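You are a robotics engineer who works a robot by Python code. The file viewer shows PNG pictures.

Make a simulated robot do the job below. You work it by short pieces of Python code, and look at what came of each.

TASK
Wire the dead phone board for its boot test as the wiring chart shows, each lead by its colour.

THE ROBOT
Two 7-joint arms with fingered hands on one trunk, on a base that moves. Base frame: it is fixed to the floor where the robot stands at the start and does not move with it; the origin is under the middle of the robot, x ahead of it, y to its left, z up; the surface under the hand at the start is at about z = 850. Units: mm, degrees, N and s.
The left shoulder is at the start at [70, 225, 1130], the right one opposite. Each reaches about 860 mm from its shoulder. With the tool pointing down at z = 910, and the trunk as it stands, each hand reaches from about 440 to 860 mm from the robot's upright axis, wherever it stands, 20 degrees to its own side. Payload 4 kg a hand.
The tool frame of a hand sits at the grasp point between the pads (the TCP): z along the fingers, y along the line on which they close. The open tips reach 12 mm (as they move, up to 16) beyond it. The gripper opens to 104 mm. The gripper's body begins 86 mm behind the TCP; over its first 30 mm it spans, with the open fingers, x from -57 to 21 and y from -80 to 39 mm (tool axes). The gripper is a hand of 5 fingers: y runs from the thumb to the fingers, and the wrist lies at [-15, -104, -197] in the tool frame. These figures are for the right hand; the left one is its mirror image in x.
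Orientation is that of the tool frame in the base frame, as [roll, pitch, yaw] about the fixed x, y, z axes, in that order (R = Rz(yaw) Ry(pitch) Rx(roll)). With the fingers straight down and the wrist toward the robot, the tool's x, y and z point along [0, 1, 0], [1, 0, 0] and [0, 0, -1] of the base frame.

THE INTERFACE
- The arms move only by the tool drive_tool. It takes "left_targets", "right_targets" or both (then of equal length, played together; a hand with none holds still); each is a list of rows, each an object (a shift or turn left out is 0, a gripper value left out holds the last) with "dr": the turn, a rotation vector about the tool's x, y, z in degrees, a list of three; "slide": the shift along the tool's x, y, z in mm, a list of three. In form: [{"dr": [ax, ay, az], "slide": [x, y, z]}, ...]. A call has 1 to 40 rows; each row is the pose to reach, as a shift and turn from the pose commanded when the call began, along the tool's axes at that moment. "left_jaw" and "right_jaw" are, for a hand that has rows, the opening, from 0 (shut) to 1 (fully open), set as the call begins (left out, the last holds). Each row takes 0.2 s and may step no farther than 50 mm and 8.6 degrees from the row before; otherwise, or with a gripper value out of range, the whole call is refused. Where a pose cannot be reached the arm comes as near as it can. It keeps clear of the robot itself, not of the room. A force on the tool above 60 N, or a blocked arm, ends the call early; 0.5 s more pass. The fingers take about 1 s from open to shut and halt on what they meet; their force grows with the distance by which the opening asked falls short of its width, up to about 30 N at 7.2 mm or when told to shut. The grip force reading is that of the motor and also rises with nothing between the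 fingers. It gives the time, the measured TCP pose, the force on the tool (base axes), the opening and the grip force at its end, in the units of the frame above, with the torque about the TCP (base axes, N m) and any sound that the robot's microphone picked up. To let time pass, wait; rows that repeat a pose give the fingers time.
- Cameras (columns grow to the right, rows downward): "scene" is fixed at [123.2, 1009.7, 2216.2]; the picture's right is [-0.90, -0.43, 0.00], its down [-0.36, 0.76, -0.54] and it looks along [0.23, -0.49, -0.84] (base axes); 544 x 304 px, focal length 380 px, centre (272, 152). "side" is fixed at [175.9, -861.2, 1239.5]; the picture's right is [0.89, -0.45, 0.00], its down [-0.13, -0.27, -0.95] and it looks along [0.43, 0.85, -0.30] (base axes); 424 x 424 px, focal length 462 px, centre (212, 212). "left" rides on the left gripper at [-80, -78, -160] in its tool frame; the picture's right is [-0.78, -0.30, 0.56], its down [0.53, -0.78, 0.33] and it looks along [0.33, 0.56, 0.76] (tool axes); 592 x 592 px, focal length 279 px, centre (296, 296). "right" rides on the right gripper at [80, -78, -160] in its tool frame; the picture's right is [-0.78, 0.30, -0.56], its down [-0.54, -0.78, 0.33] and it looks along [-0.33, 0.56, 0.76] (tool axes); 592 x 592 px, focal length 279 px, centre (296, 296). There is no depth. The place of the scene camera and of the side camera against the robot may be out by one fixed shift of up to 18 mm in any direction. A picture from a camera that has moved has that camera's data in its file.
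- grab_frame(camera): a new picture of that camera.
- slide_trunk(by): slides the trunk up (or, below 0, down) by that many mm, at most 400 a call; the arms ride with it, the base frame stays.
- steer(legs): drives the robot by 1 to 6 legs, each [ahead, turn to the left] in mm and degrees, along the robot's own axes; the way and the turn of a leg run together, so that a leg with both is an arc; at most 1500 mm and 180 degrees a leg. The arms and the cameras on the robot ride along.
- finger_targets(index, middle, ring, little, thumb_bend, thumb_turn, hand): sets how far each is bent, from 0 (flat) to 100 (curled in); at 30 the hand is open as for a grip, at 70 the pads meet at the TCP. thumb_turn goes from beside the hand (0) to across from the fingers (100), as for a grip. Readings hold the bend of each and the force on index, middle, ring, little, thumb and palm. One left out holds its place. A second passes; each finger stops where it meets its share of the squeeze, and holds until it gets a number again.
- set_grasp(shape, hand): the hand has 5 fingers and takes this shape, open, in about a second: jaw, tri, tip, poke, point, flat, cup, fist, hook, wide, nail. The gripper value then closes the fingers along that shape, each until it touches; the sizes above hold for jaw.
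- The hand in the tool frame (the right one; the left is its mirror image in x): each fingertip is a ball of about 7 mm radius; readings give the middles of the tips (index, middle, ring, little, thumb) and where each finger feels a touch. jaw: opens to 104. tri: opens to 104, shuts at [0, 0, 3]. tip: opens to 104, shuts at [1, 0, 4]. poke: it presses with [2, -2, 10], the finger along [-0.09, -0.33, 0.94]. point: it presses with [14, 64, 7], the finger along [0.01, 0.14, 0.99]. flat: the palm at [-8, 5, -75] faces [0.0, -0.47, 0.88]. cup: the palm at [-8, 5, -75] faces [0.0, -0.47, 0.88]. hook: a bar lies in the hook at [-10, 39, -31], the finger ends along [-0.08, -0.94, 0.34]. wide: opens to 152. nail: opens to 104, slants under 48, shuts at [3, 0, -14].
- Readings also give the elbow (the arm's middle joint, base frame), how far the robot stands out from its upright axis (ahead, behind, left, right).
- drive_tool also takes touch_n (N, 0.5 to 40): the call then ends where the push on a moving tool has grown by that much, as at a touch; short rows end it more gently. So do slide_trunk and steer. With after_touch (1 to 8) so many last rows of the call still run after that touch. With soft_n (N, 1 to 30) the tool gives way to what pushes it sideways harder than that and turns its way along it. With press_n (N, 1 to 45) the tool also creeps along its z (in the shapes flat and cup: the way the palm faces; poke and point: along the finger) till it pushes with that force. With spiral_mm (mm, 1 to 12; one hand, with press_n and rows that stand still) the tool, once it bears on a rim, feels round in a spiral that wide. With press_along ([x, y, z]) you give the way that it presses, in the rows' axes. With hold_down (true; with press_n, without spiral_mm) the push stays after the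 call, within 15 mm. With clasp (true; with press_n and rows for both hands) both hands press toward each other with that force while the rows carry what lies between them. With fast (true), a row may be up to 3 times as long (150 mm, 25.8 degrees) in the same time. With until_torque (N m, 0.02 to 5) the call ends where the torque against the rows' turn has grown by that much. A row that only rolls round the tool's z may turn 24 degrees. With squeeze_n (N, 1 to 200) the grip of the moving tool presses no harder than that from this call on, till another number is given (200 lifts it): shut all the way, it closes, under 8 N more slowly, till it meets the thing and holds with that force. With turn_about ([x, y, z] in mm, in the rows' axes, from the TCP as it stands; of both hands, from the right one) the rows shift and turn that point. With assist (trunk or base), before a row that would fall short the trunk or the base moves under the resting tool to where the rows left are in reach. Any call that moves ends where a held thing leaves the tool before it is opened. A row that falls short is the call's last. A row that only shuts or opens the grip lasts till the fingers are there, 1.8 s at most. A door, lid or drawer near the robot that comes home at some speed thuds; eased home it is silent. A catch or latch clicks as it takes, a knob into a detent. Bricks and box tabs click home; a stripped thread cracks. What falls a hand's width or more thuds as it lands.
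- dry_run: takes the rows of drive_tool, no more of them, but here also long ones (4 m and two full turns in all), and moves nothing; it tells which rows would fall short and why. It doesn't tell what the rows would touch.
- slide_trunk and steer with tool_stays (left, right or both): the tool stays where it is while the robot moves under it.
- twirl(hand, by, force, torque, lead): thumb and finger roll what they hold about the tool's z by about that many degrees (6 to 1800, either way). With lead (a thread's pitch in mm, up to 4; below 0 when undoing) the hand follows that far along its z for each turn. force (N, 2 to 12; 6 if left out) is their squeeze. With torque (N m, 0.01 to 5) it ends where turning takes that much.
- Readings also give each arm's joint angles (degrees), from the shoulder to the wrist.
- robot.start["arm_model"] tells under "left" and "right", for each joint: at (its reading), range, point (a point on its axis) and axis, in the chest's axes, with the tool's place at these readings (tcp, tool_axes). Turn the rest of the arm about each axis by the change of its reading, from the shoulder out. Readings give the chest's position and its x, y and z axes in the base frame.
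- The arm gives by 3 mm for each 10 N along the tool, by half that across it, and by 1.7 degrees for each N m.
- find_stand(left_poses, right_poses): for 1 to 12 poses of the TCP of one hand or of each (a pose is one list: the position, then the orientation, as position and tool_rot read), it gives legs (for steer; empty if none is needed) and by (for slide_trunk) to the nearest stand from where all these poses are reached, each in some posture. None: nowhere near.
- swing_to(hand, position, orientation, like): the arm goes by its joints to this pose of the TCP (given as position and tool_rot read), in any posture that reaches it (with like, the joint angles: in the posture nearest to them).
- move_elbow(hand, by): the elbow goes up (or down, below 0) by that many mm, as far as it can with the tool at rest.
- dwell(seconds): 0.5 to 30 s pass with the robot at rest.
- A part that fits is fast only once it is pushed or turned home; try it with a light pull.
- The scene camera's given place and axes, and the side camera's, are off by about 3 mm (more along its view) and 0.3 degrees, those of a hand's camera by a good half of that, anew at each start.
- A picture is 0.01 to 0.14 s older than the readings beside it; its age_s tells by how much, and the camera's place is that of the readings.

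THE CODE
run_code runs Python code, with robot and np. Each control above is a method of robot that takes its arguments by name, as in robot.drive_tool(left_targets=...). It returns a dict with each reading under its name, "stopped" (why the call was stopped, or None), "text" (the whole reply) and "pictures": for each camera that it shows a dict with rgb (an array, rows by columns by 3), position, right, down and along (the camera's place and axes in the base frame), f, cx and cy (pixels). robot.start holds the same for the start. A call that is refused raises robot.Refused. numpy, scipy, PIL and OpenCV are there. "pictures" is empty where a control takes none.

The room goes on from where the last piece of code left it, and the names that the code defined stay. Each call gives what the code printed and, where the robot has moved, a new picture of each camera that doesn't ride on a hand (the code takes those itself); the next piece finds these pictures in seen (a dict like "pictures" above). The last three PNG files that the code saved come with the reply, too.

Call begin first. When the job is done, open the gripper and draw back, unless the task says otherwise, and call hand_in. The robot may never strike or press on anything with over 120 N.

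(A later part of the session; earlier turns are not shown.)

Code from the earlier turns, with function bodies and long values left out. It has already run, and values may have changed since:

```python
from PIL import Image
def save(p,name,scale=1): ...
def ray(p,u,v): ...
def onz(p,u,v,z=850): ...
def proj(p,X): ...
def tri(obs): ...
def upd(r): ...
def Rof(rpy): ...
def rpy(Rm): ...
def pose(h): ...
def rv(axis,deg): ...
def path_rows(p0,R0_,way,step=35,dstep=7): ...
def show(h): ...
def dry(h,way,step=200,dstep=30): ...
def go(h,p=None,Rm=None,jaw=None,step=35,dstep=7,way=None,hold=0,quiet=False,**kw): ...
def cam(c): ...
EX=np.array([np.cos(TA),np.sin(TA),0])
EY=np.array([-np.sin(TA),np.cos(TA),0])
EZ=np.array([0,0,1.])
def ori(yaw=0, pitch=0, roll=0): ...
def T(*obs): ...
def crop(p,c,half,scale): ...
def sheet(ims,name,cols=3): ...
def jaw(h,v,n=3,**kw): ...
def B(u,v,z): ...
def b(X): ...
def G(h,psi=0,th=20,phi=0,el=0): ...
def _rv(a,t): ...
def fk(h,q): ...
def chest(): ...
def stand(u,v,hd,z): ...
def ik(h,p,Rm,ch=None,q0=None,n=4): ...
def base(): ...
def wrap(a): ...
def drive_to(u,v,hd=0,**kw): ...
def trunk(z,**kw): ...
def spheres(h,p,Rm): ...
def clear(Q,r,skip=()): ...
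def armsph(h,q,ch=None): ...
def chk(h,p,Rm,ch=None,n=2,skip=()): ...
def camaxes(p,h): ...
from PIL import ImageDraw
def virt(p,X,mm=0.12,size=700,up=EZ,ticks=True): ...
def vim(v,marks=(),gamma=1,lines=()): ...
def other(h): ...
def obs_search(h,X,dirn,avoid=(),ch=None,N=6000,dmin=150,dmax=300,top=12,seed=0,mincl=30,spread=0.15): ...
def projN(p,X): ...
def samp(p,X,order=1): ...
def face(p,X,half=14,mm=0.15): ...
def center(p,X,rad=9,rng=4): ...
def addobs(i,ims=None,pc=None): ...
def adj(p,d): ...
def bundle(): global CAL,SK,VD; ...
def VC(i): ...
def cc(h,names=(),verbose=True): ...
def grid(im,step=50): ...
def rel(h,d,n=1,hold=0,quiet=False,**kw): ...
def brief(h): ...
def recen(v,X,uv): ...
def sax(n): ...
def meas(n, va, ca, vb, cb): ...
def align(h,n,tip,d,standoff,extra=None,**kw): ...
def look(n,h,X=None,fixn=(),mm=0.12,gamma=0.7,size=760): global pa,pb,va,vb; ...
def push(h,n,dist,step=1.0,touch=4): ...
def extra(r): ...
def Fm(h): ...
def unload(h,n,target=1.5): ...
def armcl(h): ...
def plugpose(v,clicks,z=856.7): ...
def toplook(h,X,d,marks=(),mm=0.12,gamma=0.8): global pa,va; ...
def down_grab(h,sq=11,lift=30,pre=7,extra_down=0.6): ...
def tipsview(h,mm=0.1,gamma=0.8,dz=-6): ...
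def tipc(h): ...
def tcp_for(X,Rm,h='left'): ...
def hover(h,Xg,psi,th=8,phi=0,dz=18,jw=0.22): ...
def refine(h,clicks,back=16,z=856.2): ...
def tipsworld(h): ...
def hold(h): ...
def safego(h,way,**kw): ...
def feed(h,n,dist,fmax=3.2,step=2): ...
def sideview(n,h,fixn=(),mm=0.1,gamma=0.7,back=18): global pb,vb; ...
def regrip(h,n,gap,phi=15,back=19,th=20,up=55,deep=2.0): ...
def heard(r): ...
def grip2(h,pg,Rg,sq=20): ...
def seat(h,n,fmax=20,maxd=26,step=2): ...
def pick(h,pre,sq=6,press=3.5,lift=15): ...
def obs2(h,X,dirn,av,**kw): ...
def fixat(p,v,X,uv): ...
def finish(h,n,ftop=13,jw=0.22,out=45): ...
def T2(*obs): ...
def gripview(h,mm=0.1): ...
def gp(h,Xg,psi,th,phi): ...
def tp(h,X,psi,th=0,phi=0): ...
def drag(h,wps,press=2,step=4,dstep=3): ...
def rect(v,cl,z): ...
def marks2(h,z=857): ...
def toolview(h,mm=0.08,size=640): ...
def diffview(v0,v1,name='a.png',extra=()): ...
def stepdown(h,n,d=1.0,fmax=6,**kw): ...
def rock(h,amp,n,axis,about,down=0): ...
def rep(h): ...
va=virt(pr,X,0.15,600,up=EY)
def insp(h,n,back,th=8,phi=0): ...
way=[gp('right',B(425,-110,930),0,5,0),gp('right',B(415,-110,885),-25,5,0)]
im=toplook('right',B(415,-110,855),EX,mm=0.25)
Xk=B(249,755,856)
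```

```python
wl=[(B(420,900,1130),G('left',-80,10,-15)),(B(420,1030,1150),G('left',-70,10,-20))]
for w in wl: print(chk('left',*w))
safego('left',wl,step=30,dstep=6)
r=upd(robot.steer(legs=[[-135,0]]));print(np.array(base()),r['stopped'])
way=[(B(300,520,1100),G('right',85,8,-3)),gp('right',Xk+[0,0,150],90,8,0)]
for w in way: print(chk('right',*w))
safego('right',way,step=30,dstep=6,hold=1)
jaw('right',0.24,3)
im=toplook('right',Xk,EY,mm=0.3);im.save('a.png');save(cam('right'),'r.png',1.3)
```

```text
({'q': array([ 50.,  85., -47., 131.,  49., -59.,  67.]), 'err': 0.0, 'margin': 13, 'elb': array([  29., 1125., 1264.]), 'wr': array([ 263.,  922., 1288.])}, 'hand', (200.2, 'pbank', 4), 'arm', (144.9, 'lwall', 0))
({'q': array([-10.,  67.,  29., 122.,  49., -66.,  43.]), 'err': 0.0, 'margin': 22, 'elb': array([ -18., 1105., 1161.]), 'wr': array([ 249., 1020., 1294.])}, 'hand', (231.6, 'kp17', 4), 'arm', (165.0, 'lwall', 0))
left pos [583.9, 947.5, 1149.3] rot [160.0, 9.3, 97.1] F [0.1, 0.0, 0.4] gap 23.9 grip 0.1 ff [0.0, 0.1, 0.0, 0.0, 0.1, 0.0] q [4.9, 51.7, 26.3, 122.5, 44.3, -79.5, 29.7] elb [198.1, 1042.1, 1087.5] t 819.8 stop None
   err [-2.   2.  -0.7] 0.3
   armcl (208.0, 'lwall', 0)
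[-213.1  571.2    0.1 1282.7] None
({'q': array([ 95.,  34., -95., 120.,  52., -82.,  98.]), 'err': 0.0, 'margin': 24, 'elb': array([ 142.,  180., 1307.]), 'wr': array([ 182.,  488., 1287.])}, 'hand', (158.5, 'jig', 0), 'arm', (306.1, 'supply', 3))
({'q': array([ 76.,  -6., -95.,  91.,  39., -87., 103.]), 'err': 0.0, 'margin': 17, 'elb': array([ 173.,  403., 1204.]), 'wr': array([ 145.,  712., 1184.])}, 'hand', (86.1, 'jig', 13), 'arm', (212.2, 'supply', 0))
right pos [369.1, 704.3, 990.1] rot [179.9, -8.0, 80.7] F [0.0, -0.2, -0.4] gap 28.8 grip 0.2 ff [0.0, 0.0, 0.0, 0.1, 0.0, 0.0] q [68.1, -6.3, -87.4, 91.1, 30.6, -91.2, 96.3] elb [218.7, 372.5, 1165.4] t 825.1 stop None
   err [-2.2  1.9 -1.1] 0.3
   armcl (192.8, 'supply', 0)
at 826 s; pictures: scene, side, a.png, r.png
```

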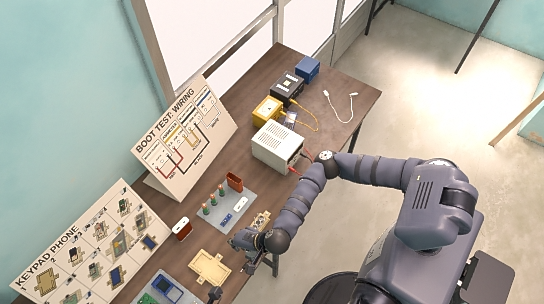

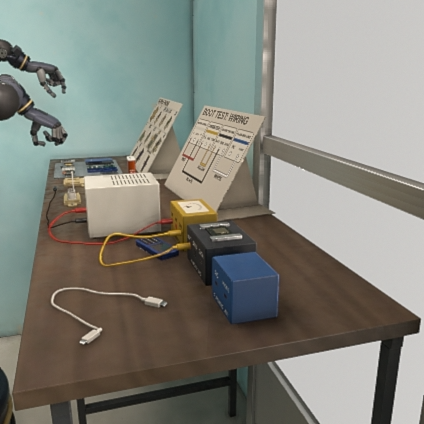

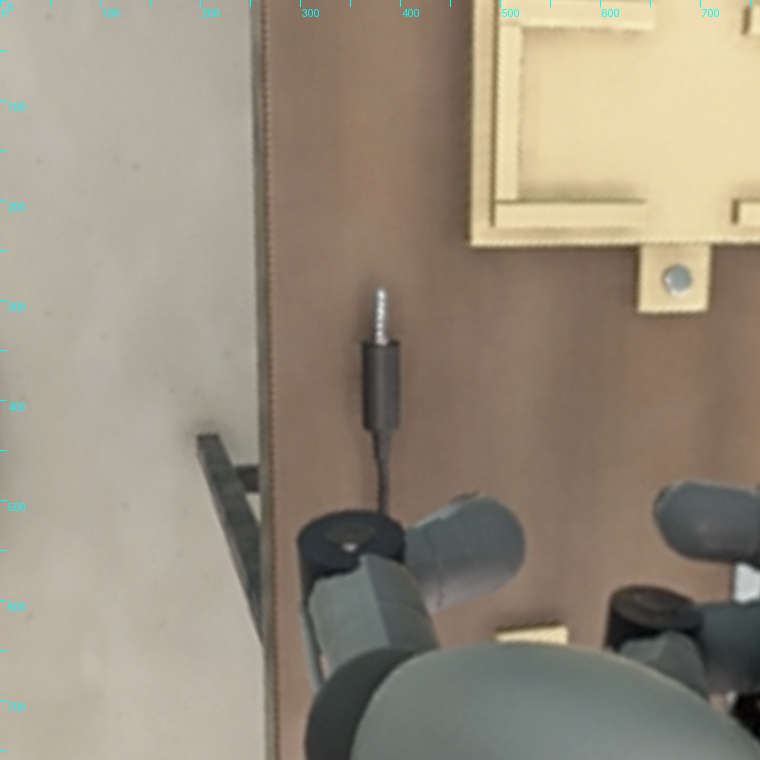

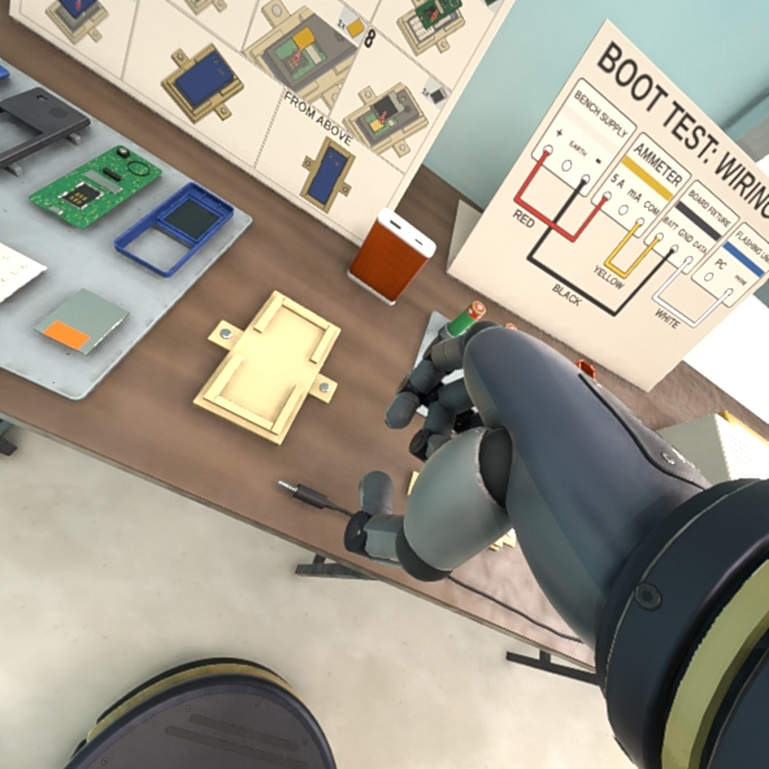

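```python
Pn,d,psi=plugpose(va,[(381,289),(381,342),(381,429)])
Xg=Pn[1]-d*15;Xg[2]=856.2
hover('right',Xg,psi,6,0,dz=70,jw=0.24);hover('right',Xg,psi,6,0,dz=18,jw=0.24)
toplook('right',Xg,d,mm=0.14,marks=marks2('right'),gamma=0.7).save('a.png');save(cam('side'),'d.png',2)
```

```text
pts [[249.3, 782.2, 856.7], [249.3, 766.5, 856.7], [249.3, 739.9, 856.7]] psi 90.0
right pos [249.  749.1 911.4] F [-0.6  0.2 -0.4] M [-0.01, -0.01, 0.0] gap 25.2 grip 0.1 ff [0.0, 0.1, 0.0, 0.0, 0.0, 0.0] t 828.2 stop None
right pos [250.3 751.2 858.5] F [ 0.8  0.3 -1. ] M [0.0, -0.02, 0.03] gap 25.2 grip 0.0 ff [0.1, 0.0, 0.1, 0.0, 0.0, 0.0] t 829.7 stop None
at 830 s; pictures: scene, side, a.png, d.png
```

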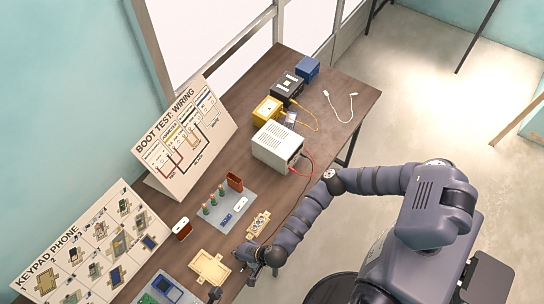

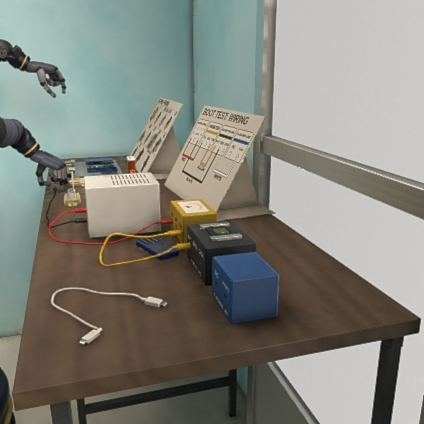

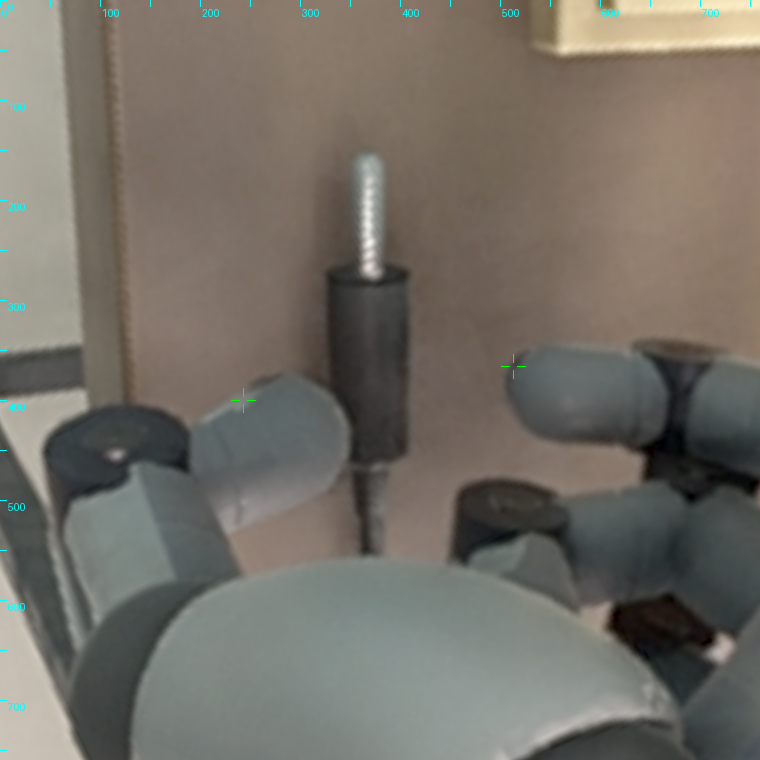

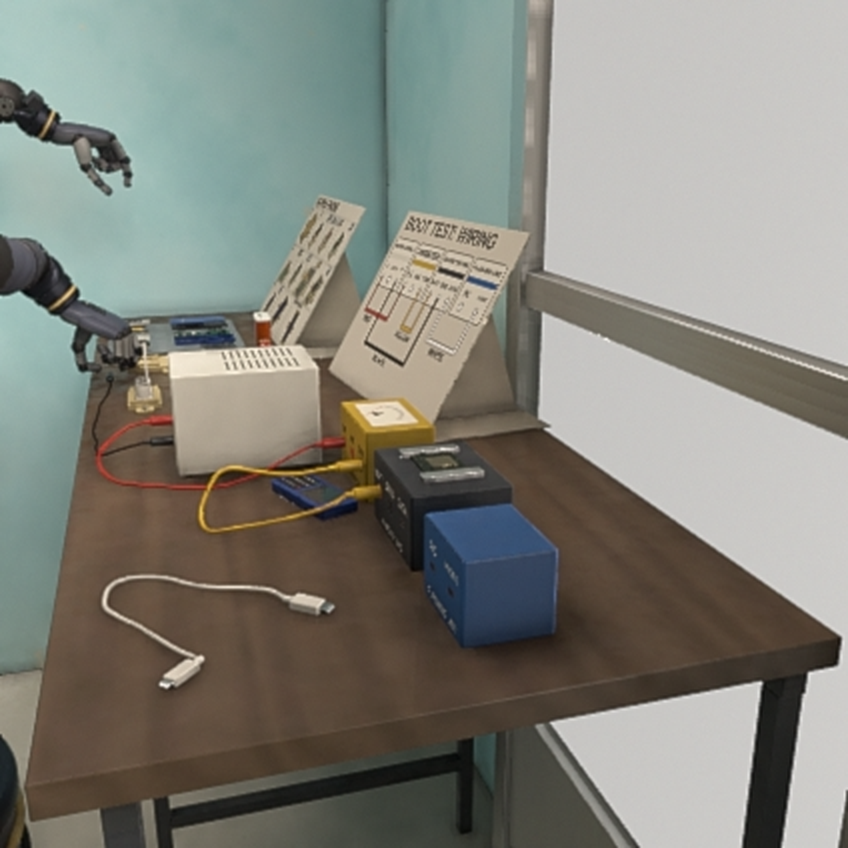

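```python
Xg,d=refine('right',[(369,155),(369,271),(369,460)],back=15)
pick('right',9,sq=6,press=3.5,lift=15)
jaw('right',0.0,4,squeeze_n=9);rep('right')
v0=toolview('right',0.1);upd(robot.dwell(seconds=5));rep('right');v1=toolview('right',0.1);diffview(v0,v1)
wayK=[gp('right',B(245,735,930),90,6,0),gp('right',B(240,620,1040),85,6,0),gp('right',B(255,450,1100),70,6,0),gp('right',B(280,280,1100),40,6,0),gp('right',B(295,110,1020),5,6,0),gp('right',B(300,50,900),-20,6,0)]
for w in wayK: print(chk('right',*w))
print(dry('right',wayK))
```

```text
pts [[247.8, 783.0, 856.2], [247.7, 767.2, 856.2], [247.7, 739.6, 856.2]] psi 89.9
corr [-2.7  0.   0. ]
right pos [246.8 750.2 843.3] F [-0.1  0.3  1.1] M [0.03, 0.0, 0.01] gap 25.3 grip 0.1 ff [0.0, 0.1, 0.0, 0.0, 0.6, 0.1] t 833.7 stop stopped in row 11 (right hand): the force on the tool changed by as much as was asked; the commanded pose now lies on the row's line, as far along as the tool got
   touch [None, None, None, None, [-1.8, -23.5, -7.1]]
right pos [246.6 750.  843.2] F [-1.1 -1.3  4.5] M [-0.01, 0.11, -0.01] gap 25.3 grip 0.1 ff [0.1, 0.1, 0.1, 0.1, 4.2, 0.0] t 834.7 stop None
   touch [None, None, None, None, [-2.0, -21.7, -7.0]]
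right pos [246.6 749.6 842.2] F [1.2 0.1 1.9] M [0.02, -0.07, 0.01] gap 8.4 grip 6.3 ff [5.6, 0.0, 0.1, 0.0, 3.9, 0.0] t 836.2 stop None
   gap 8.4 grip 6.3 ff 5.6 3.9 [3.7, 10.3, -13.6] [2.7, -12.9, -16.1] [[3.6, 5.3, -12.5], None, None, None, [3.6, -7.1, -13.8]]
right pos [246.8 750.  858.5] F [ 0.6 -0.9  0.4] M [0.02, -0.02, 0.03] gap 7.6 grip 5.9 ff [4.3, 0.0, 0.1, 0.0, 4.2, 0.0] t 837.4 stop None
   gap 7.6 grip 5.9 ff 4.3 4.2 [3.9, 9.2, -13.9] [2.0, -13.1, -14.7] [[2.6, 5.2, -14.1], None, None, None, [2.9, -7.5, -13.9]]
[246.8 750.1 858.4] [ 0.1  0.1 -0.1] 5.8 [7.6, 0.0, 0.1, 0.0, 7.4, 0.1] [3.3, 4.1, -12.4] [3.7, -7.1, -14.4] [3.9, 9.2, -13.9] [2.9, -12.9, -15.3]
[246.8 750.1 858.3] [ 0.  0. -0.] 5.8 [7.6, 0.0, 0.0, 0.0, 7.5, 0.1] [2.9, 4.0, -13.2] [2.6, -6.8, -14.1] [3.9, 9.2, -13.9] [2.9, -12.9, -15.3]
({'q': array([ 59.,  -3., -90.,  89.,  21., -87.,  94.]), 'err': 0.0, 'margin': 20, 'elb': array([ 133.,  388., 1113.]), 'wr': array([ 141.,  698., 1110.])}, 'hand', (13.0, 'jig', 13), 'arm', (167.2, 'jig', 4))
({'q': array([  90.,   13., -102.,  115.,   48.,  -87.,  114.]), 'err': 0.0, 'margin': 28, 'elb': array([ 179.,  291., 1279.]), 'wr': array([ 133.,  593., 1220.])}, 'hand', (84.5, 'jig', 4), 'arm', (266.1, 'jig', 4))
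({'q': array([ 100.,   41., -102.,  130.,   56.,  -89.,  113.]), 'err': 0.0, 'margin': 14, 'elb': array([ 111.,  146., 1327.]), 'wr': array([ 145.,  451., 1280.])}, 'hand', (140.9, 'supply', 4), 'arm', (316.7, 'supply', 4))
({'q': array([  98.,   61., -100.,  125.,   55.,  -96.,  115.]), 'err': 0.0, 'margin': 19, 'elb': array([  29.,   69., 1305.]), 'wr': array([ 185.,  336., 1280.])}, 'hand', (108.4, 'supply', 4), 'arm', (288.2, 'supply', 4))
({'q': array([ 78.,  68., -90., 104.,  49., -96., 124.]), 'err': 0.0, 'margin': 19, 'elb': array([ -10.,   48., 1254.]), 'wr': array([ 249.,  211., 1200.])}, 'hand', (109.2, 'supply', 1), 'arm', (189.2, 'supply', 4))
({'q': array([ 58.,  58., -79.,  77.,  46., -92., 136.]), 'err': 0.0, 'margin': 23, 'elb': array([  20.,   80., 1186.]), 'wr': array([ 301.,  161., 1080.])}, 'hand', (23.8, 'table', 4), 'arm', (81.2, 'supply', 4))
every row is in reach
right fingertips at the last pose, as now bent (base frame): [[304.0, -9.0, 897.0], [294.0, 9.0, 941.0], [281.0, 20.0, 945.0], [271.0, 27.0, 949.0], [314.0, 10.0, 898.0]]
at 843 s; pictures: scene, side, a.png
```

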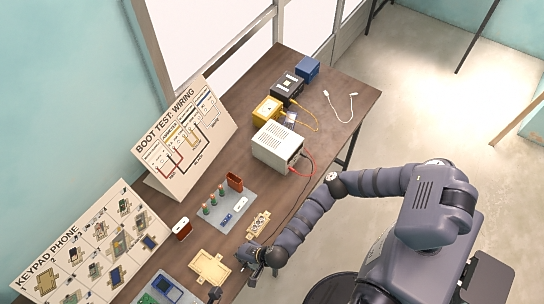

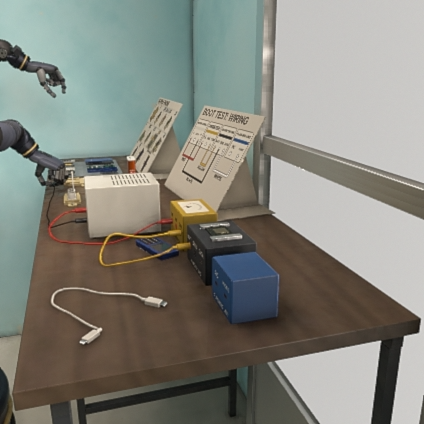

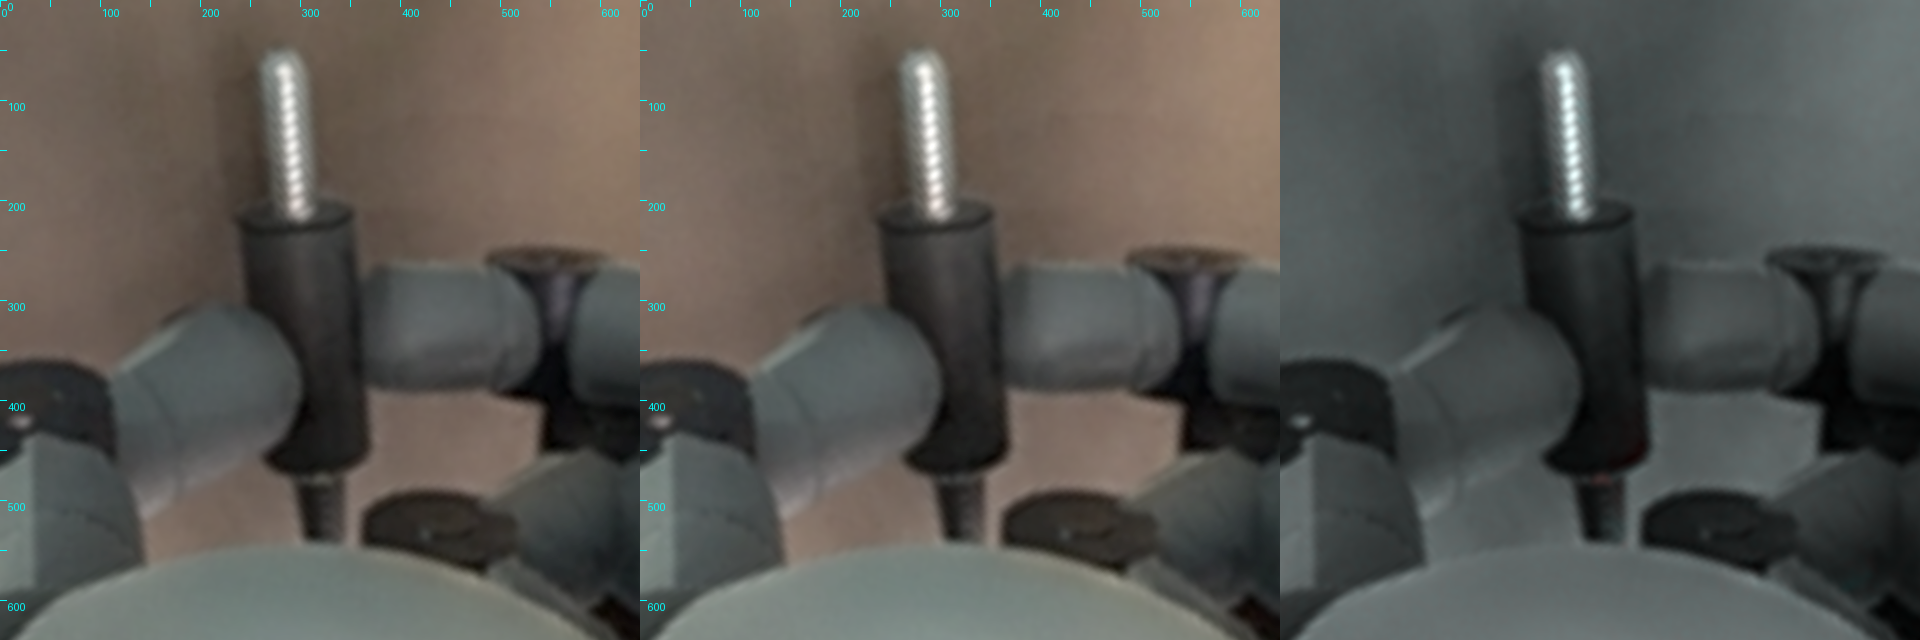

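```python
safego('right',wayK[:4],step=16,dstep=4,hold=1);rep('right')
save(cam('side'),'d.png',2);save(cam('scene'),'s.png',2.5);v2=toolview('right',0.1);diffview(v1,v2)
```

```text
right pos [325.3, 227.2, 1084.3] rot [-179.8, -6.3, 30.7] F [-0.4, 0.0, -0.3] gap 5.8 grip 8.6 ff [7.5, 0.1, 0.1, 0.0, 7.3, 0.1] q [69.4, 59.5, -66.7, 124.6, 46.7, -106.5, 105.3] elb [40.6, 62.8, 1226.2] t 851.1 stop None
   err [ 3.4 -1.6 -0.9] 0.5
   armcl (286.7, 'supply', 4)
[ 282.9  278.3 1084.3] [ 0.  0. -0.] 5.8 [7.5, 0.1, 0.1, 0.0, 7.3, 0.1] [2.8, 4.2, -13.1] [2.9, -8.0, -14.5] [3.9, 9.2, -13.9] [2.9, -12.9, -15.3]
at 852 s; pictures: scene, side, d.png, s.png, a.png
```

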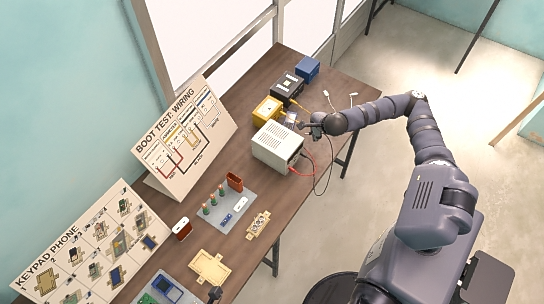

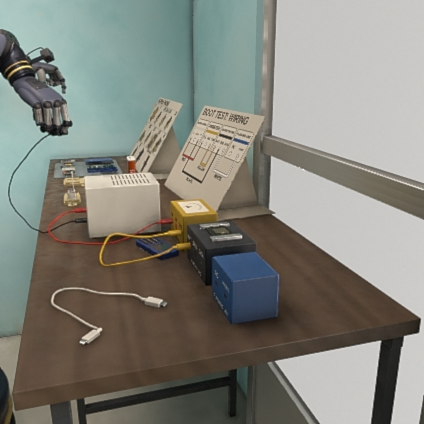

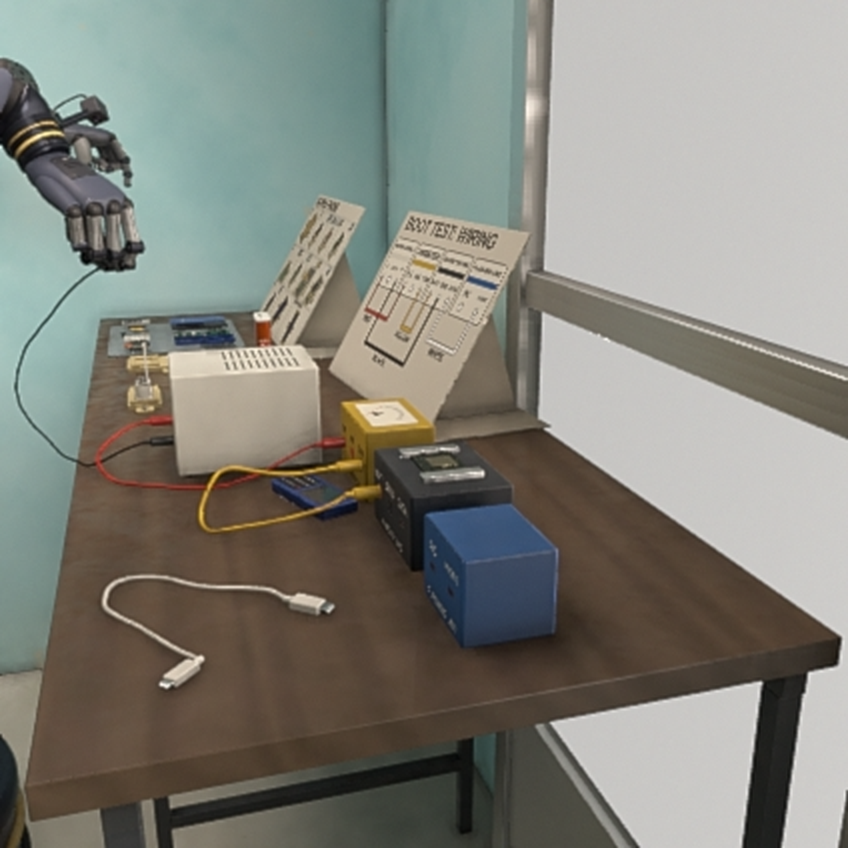

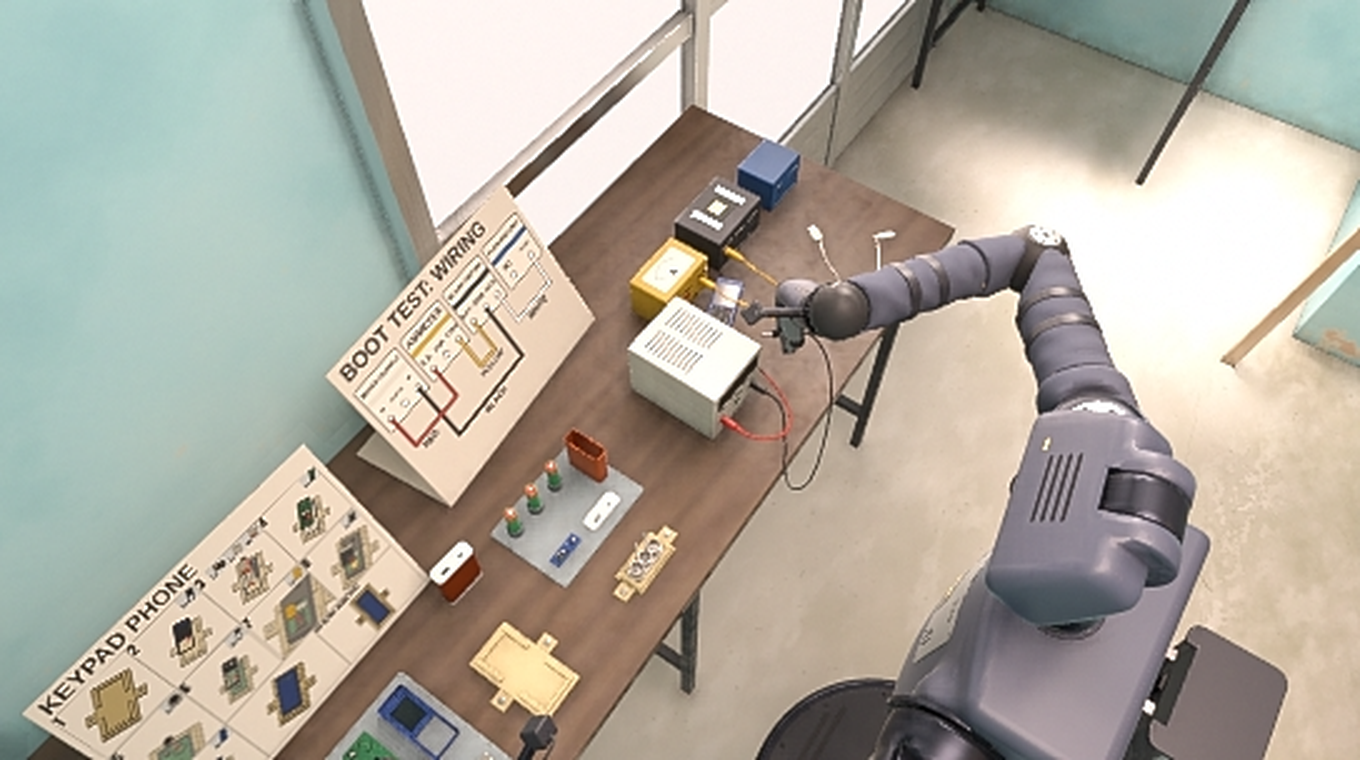

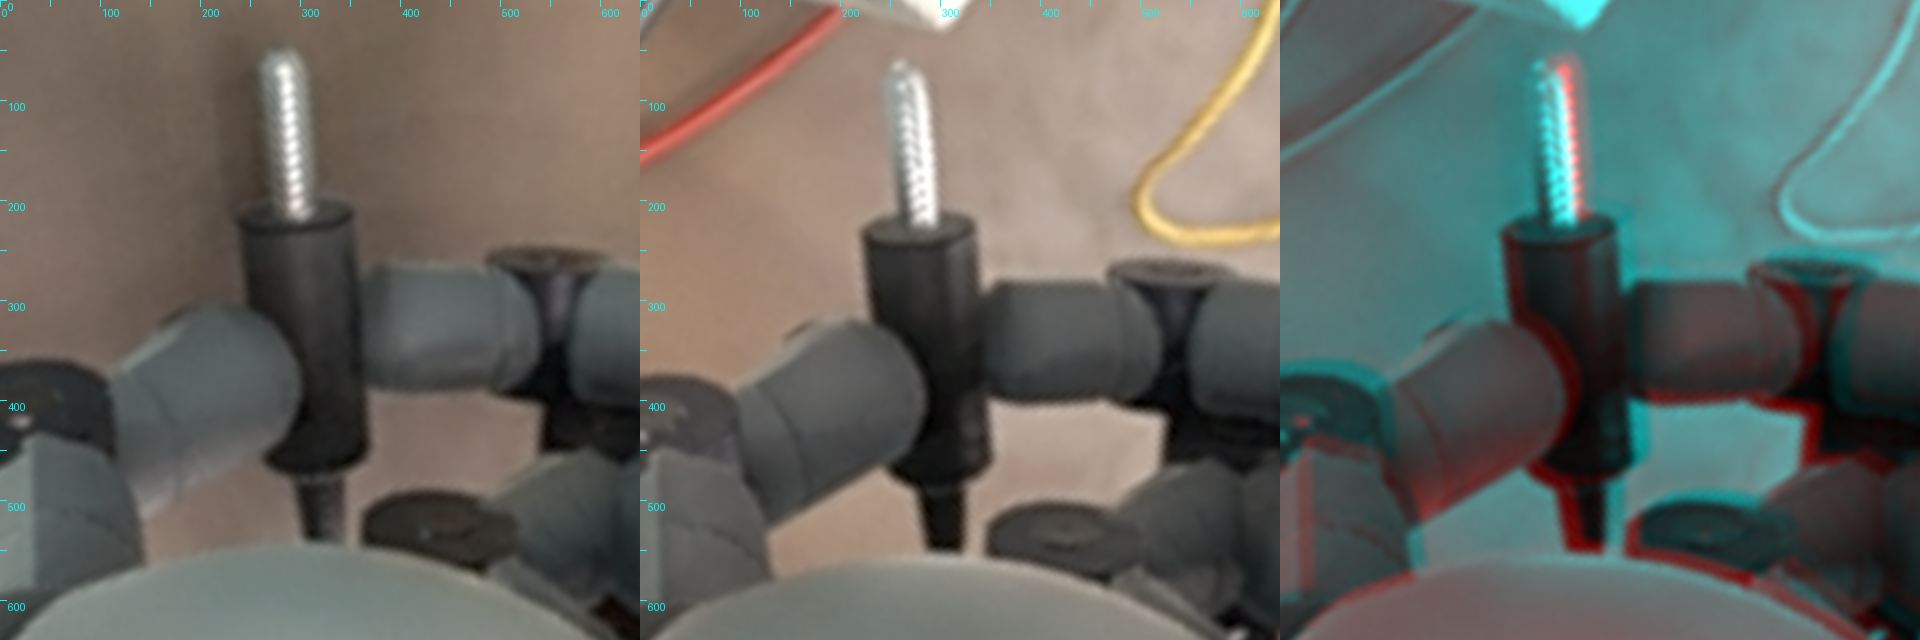

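```python
safego('right',[gp('right',B(300,130,1050),10,6,0),gp('right',B(330,10,990),-15,6,0)],step=14,dstep=4,hold=1);rep('right')
def ortho(p,u0=200,u1=560,v0=-300,v1=380,z=853,mm=0.8):
    U,V=np.meshgrid(np.arange(u1,u0,-mm),np.arange(v1,v0,-mm),indexing='ij')
    P=U[...,None]*EX+V[...,None]*EY+z*EZ
    im=Image.fromarray(np.clip(samp(p,P,1),0,255).astype(np.uint8));D=ImageDraw.Draw(im)
    for u_ in range(int(np.ceil(u0/50))*50,u1,50):
        y=(u1-u_)/mm;D.line([0,y,8,y],fill=(0,255,255));D.text((10,y-5),str(u_),fill=(0,255,255))
        for v_ in range(int(np.ceil(v0/50))*50,v1,50):
            x=(v1-v_)/mm;D.ellipse([x-1,y-1,x+1,y+1],fill=(0,255,255))
    for v_ in range(int(np.ceil(v0/50))*50,v1,50):
        x=(v1-v_)/mm;D.text((x-8,2),str(v_),fill=(0,255,255))
    return im
sheet([ortho(cam('side'),u0=120),ortho(cam('scene'),u0=120)],'a.png',cols=1);save(cam('side'),'d.png',2)
```

```text
right pos [325.6, -44.6, 975.4] rot [179.8, -5.9, -24.6] F [-0.4, -0.6, 0.5] gap 5.7 grip 9.2 ff [7.3, 0.0, 0.1, 0.0, 7.3, 0.0] q [61.5, 60.0, -67.1, 75.3, 42.0, -97.7, 119.5] elb [28.0, 69.1, 1204.5] t 856.5 stop None
   err [-0.5  0.1  0.2] 0.2
   armcl (173.8, 'supply', 4)
[328.5  10.3 975.4] [ 0.  0. -0.] 5.7 [7.3, 0.0, 0.1, 0.0, 7.3, 0.0] [3.2, 4.3, -12.6] [3.3, -6.9, -13.8] [3.9, 9.2, -13.9] [2.9, -12.9, -15.3]
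at 857 s; pictures: scene, side, a.png, d.png
```

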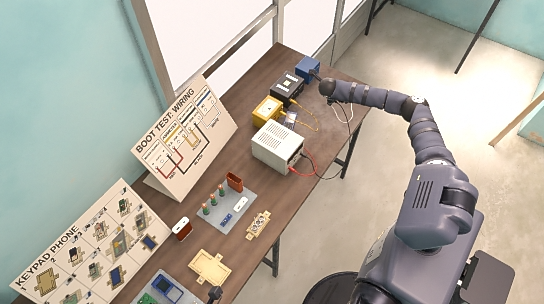

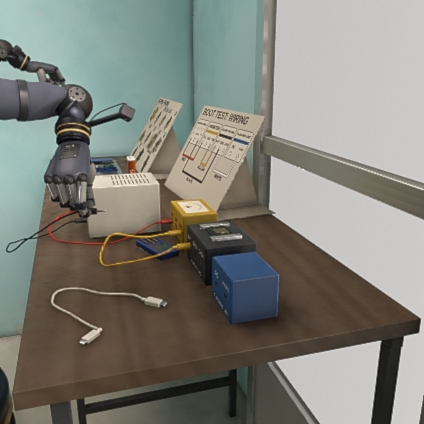

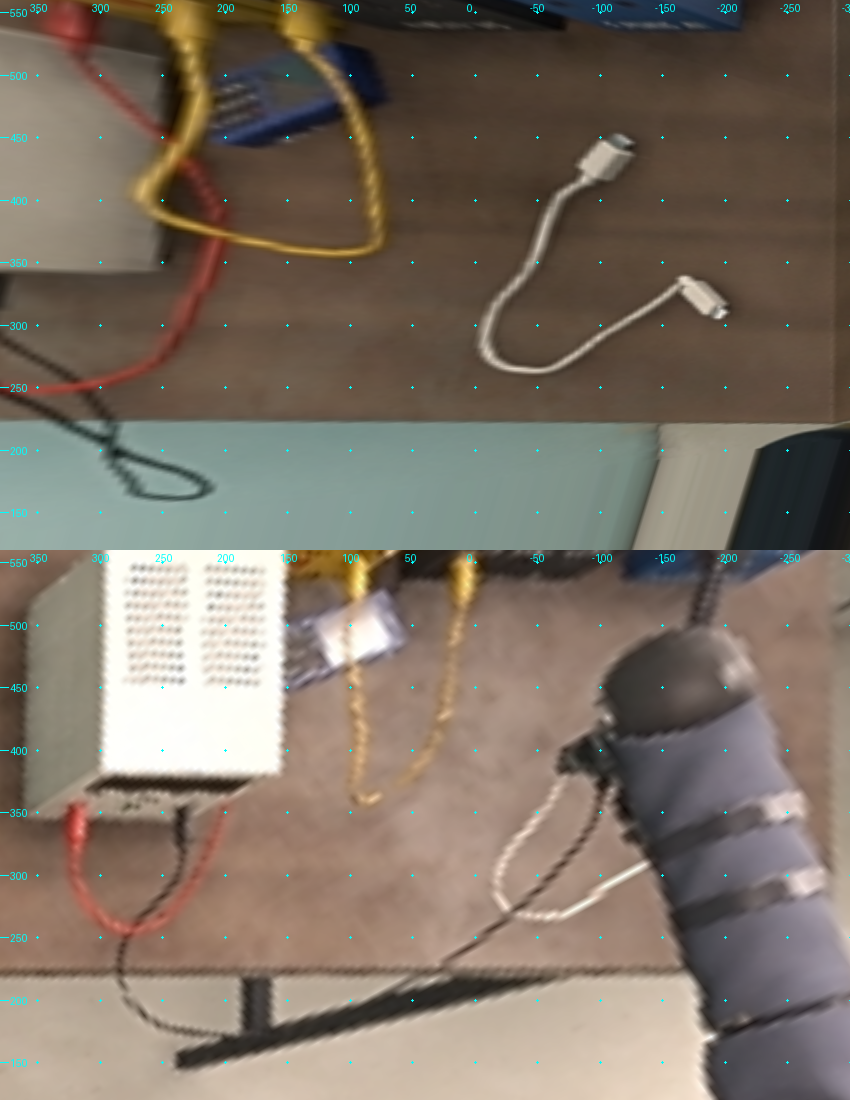

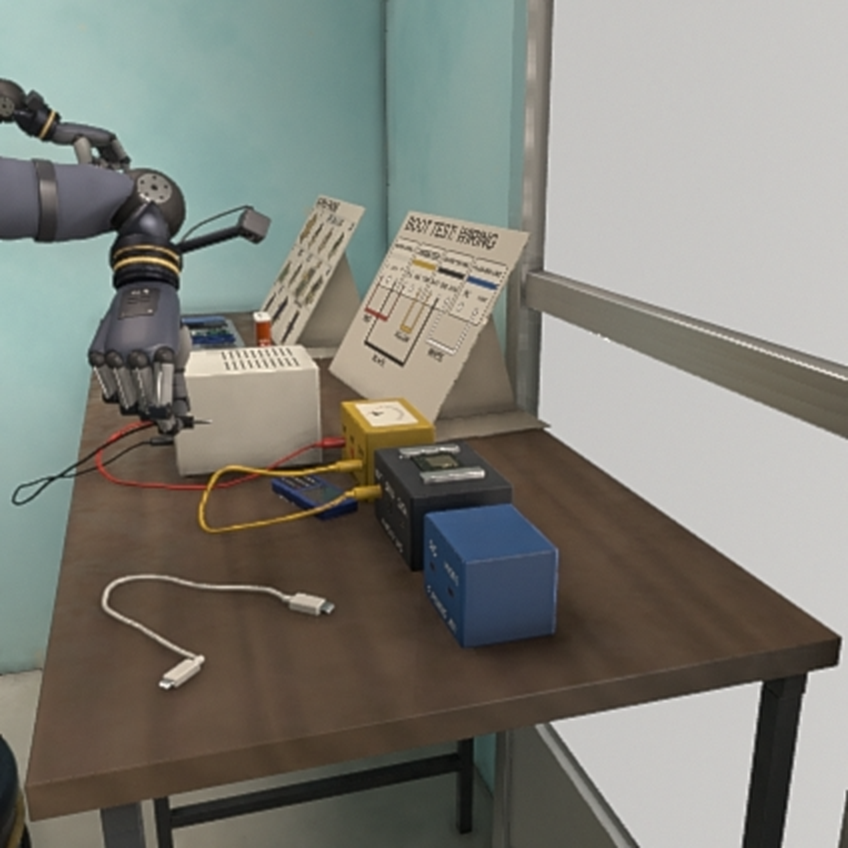

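```python
r=upd(robot.steer(legs=[[65,0]]));print(np.array(base()),r['stopped']);rep('right')
way=[gp('right',B(390,0,930),-20,6,0),gp('right',B(388,0,875),-22,6,0)]
for w in way: print(chk('right',*w))
safego('right',way,step=10,dstep=4,hold=1)
rel('right',[0,0,-8],1,hold=1,quiet=True)
r=rel('right',[0,0,-16],16,touch_n=2);rep('right')
save(cam('side'),'d.png',2);vim(toolview('right',0.2)).save('a.png')
```

```text
[-152.7  571.     0.1 1283.8] None
[392.8  11.6 975.4] [ 0.  0. -0.] 5.7 [7.4, 0.0, 0.0, 0.0, 7.3, 0.0] [2.7, 3.7, -12.8] [2.8, -7.1, -13.3] [3.9, 9.2, -13.9] [2.9, -12.9, -15.3]
({'q': array([ 64.,  57., -80.,  67.,  47., -89., 127.]), 'err': 0.0, 'margin': 26, 'elb': array([  96.,   80., 1201.]), 'wr': array([ 391.,  111., 1110.])}, 'hand', (53.8, 'table', 4), 'arm', (131.5, 'supply', 4))
({'q': array([ 53.,  51., -68.,  58.,  40., -87., 126.]), 'err': 0.0, 'margin': 28, 'elb': array([ 100.,  101., 1156.]), 'wr': array([ 393.,  110., 1055.])}, 'hand', (-1.2, 'table', 4), 'arm', (97.7, 'supply', 4))
right pos [381.9, -63.2, 859.0] rot [-179.9, -5.8, -31.3] F [0.1, 0.2, -0.3] gap 5.8 grip 8.9 ff [7.6, 0.1, 0.0, 0.0, 7.5, 0.0] q [52.5, 51.1, -67.0, 58.7, 39.2, -87.1, 125.7] elb [113.6, 84.2, 1154.5] t 861.9 stop None
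   err [ 0.2  1.  -1.2] 0.4
   armcl (96.6, 'supply', 4)
right pos [387.8   1.3 843. ] F [0.1 0.6 0.7] M [0.02, -0.01, 0.0] gap 5.9 grip 9.1 ff [8.4, 0.0, 0.1, 0.1, 8.2, 0.1] t 865.2 stop stopped in row 11 (right hand): the force on the tool changed by as much as was asked; the commanded pose now lies on the row's line, as far along as the tool got
[387.8   1.3 843. ] [ 0.  0. -0.] 5.9 [8.4, 0.0, 0.1, 0.1, 8.2, 0.1] [4.8, 4.5, -13.9] [4.2, -8.2, -14.5] [4.8, 8.4, -14.0] [5.0, -12.9, -14.5]
at 865 s; pictures: scene, side, d.png, a.png
```

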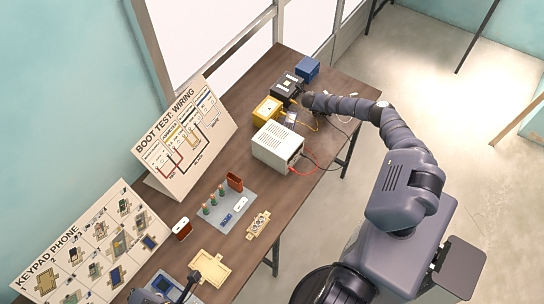

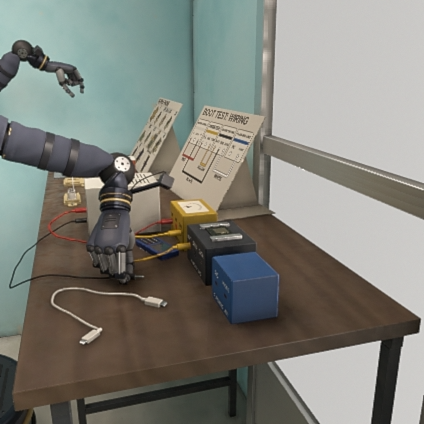

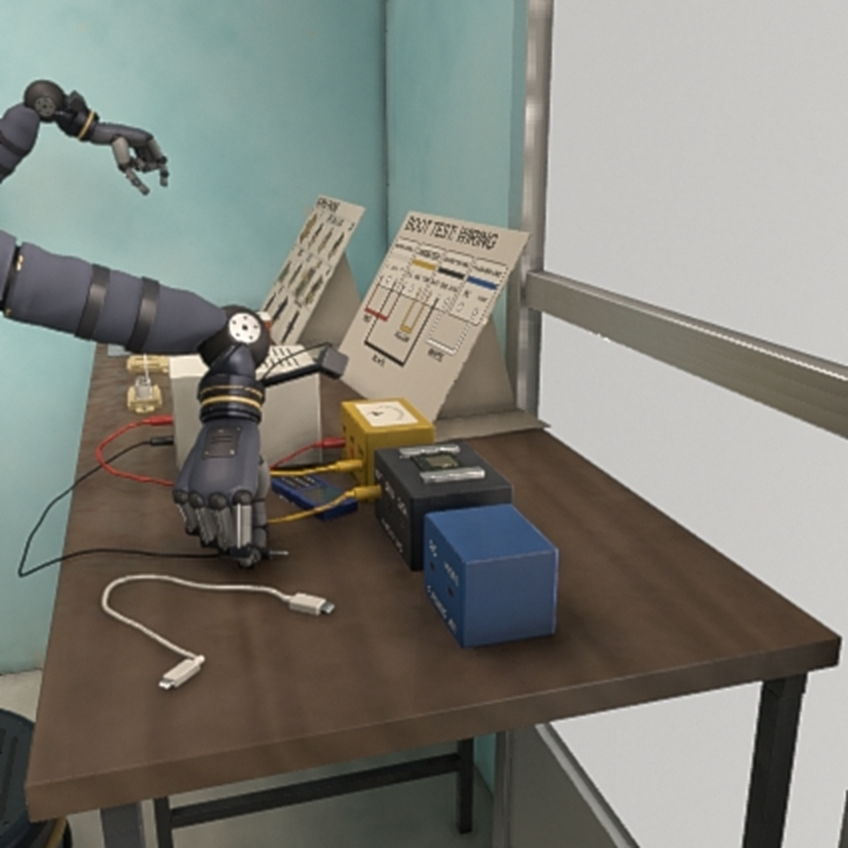

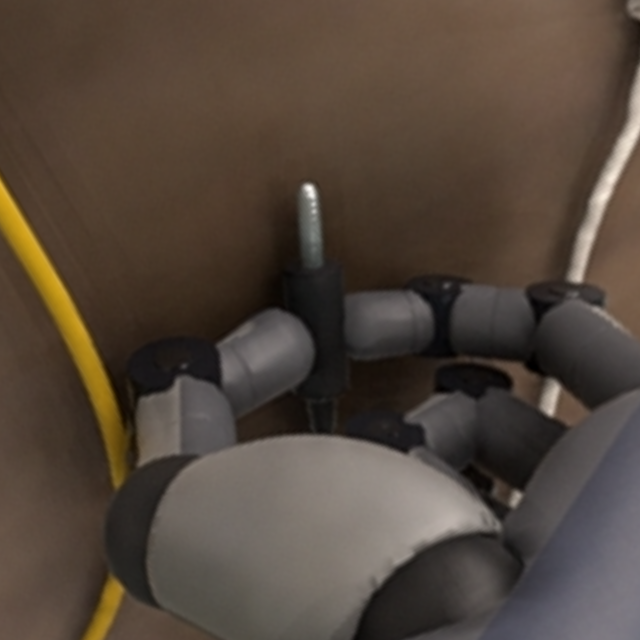

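```python
jaw('right',0.22,4);upd(robot.dwell(seconds=1.5));brief('right')
i1=vim(toolview('right',0.2))
for k in range(2):
    r=rel('right',[0,0,60],6,hold=1)
    if not r['stopped']: break
upd(robot.dwell(seconds=2))
sheet([i1,toplook('right',B(388,0,856),EX,mm=0.25)],'a.png');save(cam('side'),'d.png',2)
```

```text
right pos [387.9   1.2 843. ] F [-2.6  0.2  0.3] M [-0.02, 0.03, -0.02] gap 23.5 grip 0.0 ff [0.2, 0.0, 0.1, 0.0, 0.2, 0.0] t 868.4 stop None
right pos [385.7   0.8 903.3] F [0.4 0.2 0.5] M [0.03, 0.0, -0.01] gap 23.2 grip 0.0 ff [0.0, 0.0, 0.0, 0.0, 0.0, 0.0] t 870.0 stop None
at 872 s; pictures: scene, side, a.png, d.png
```

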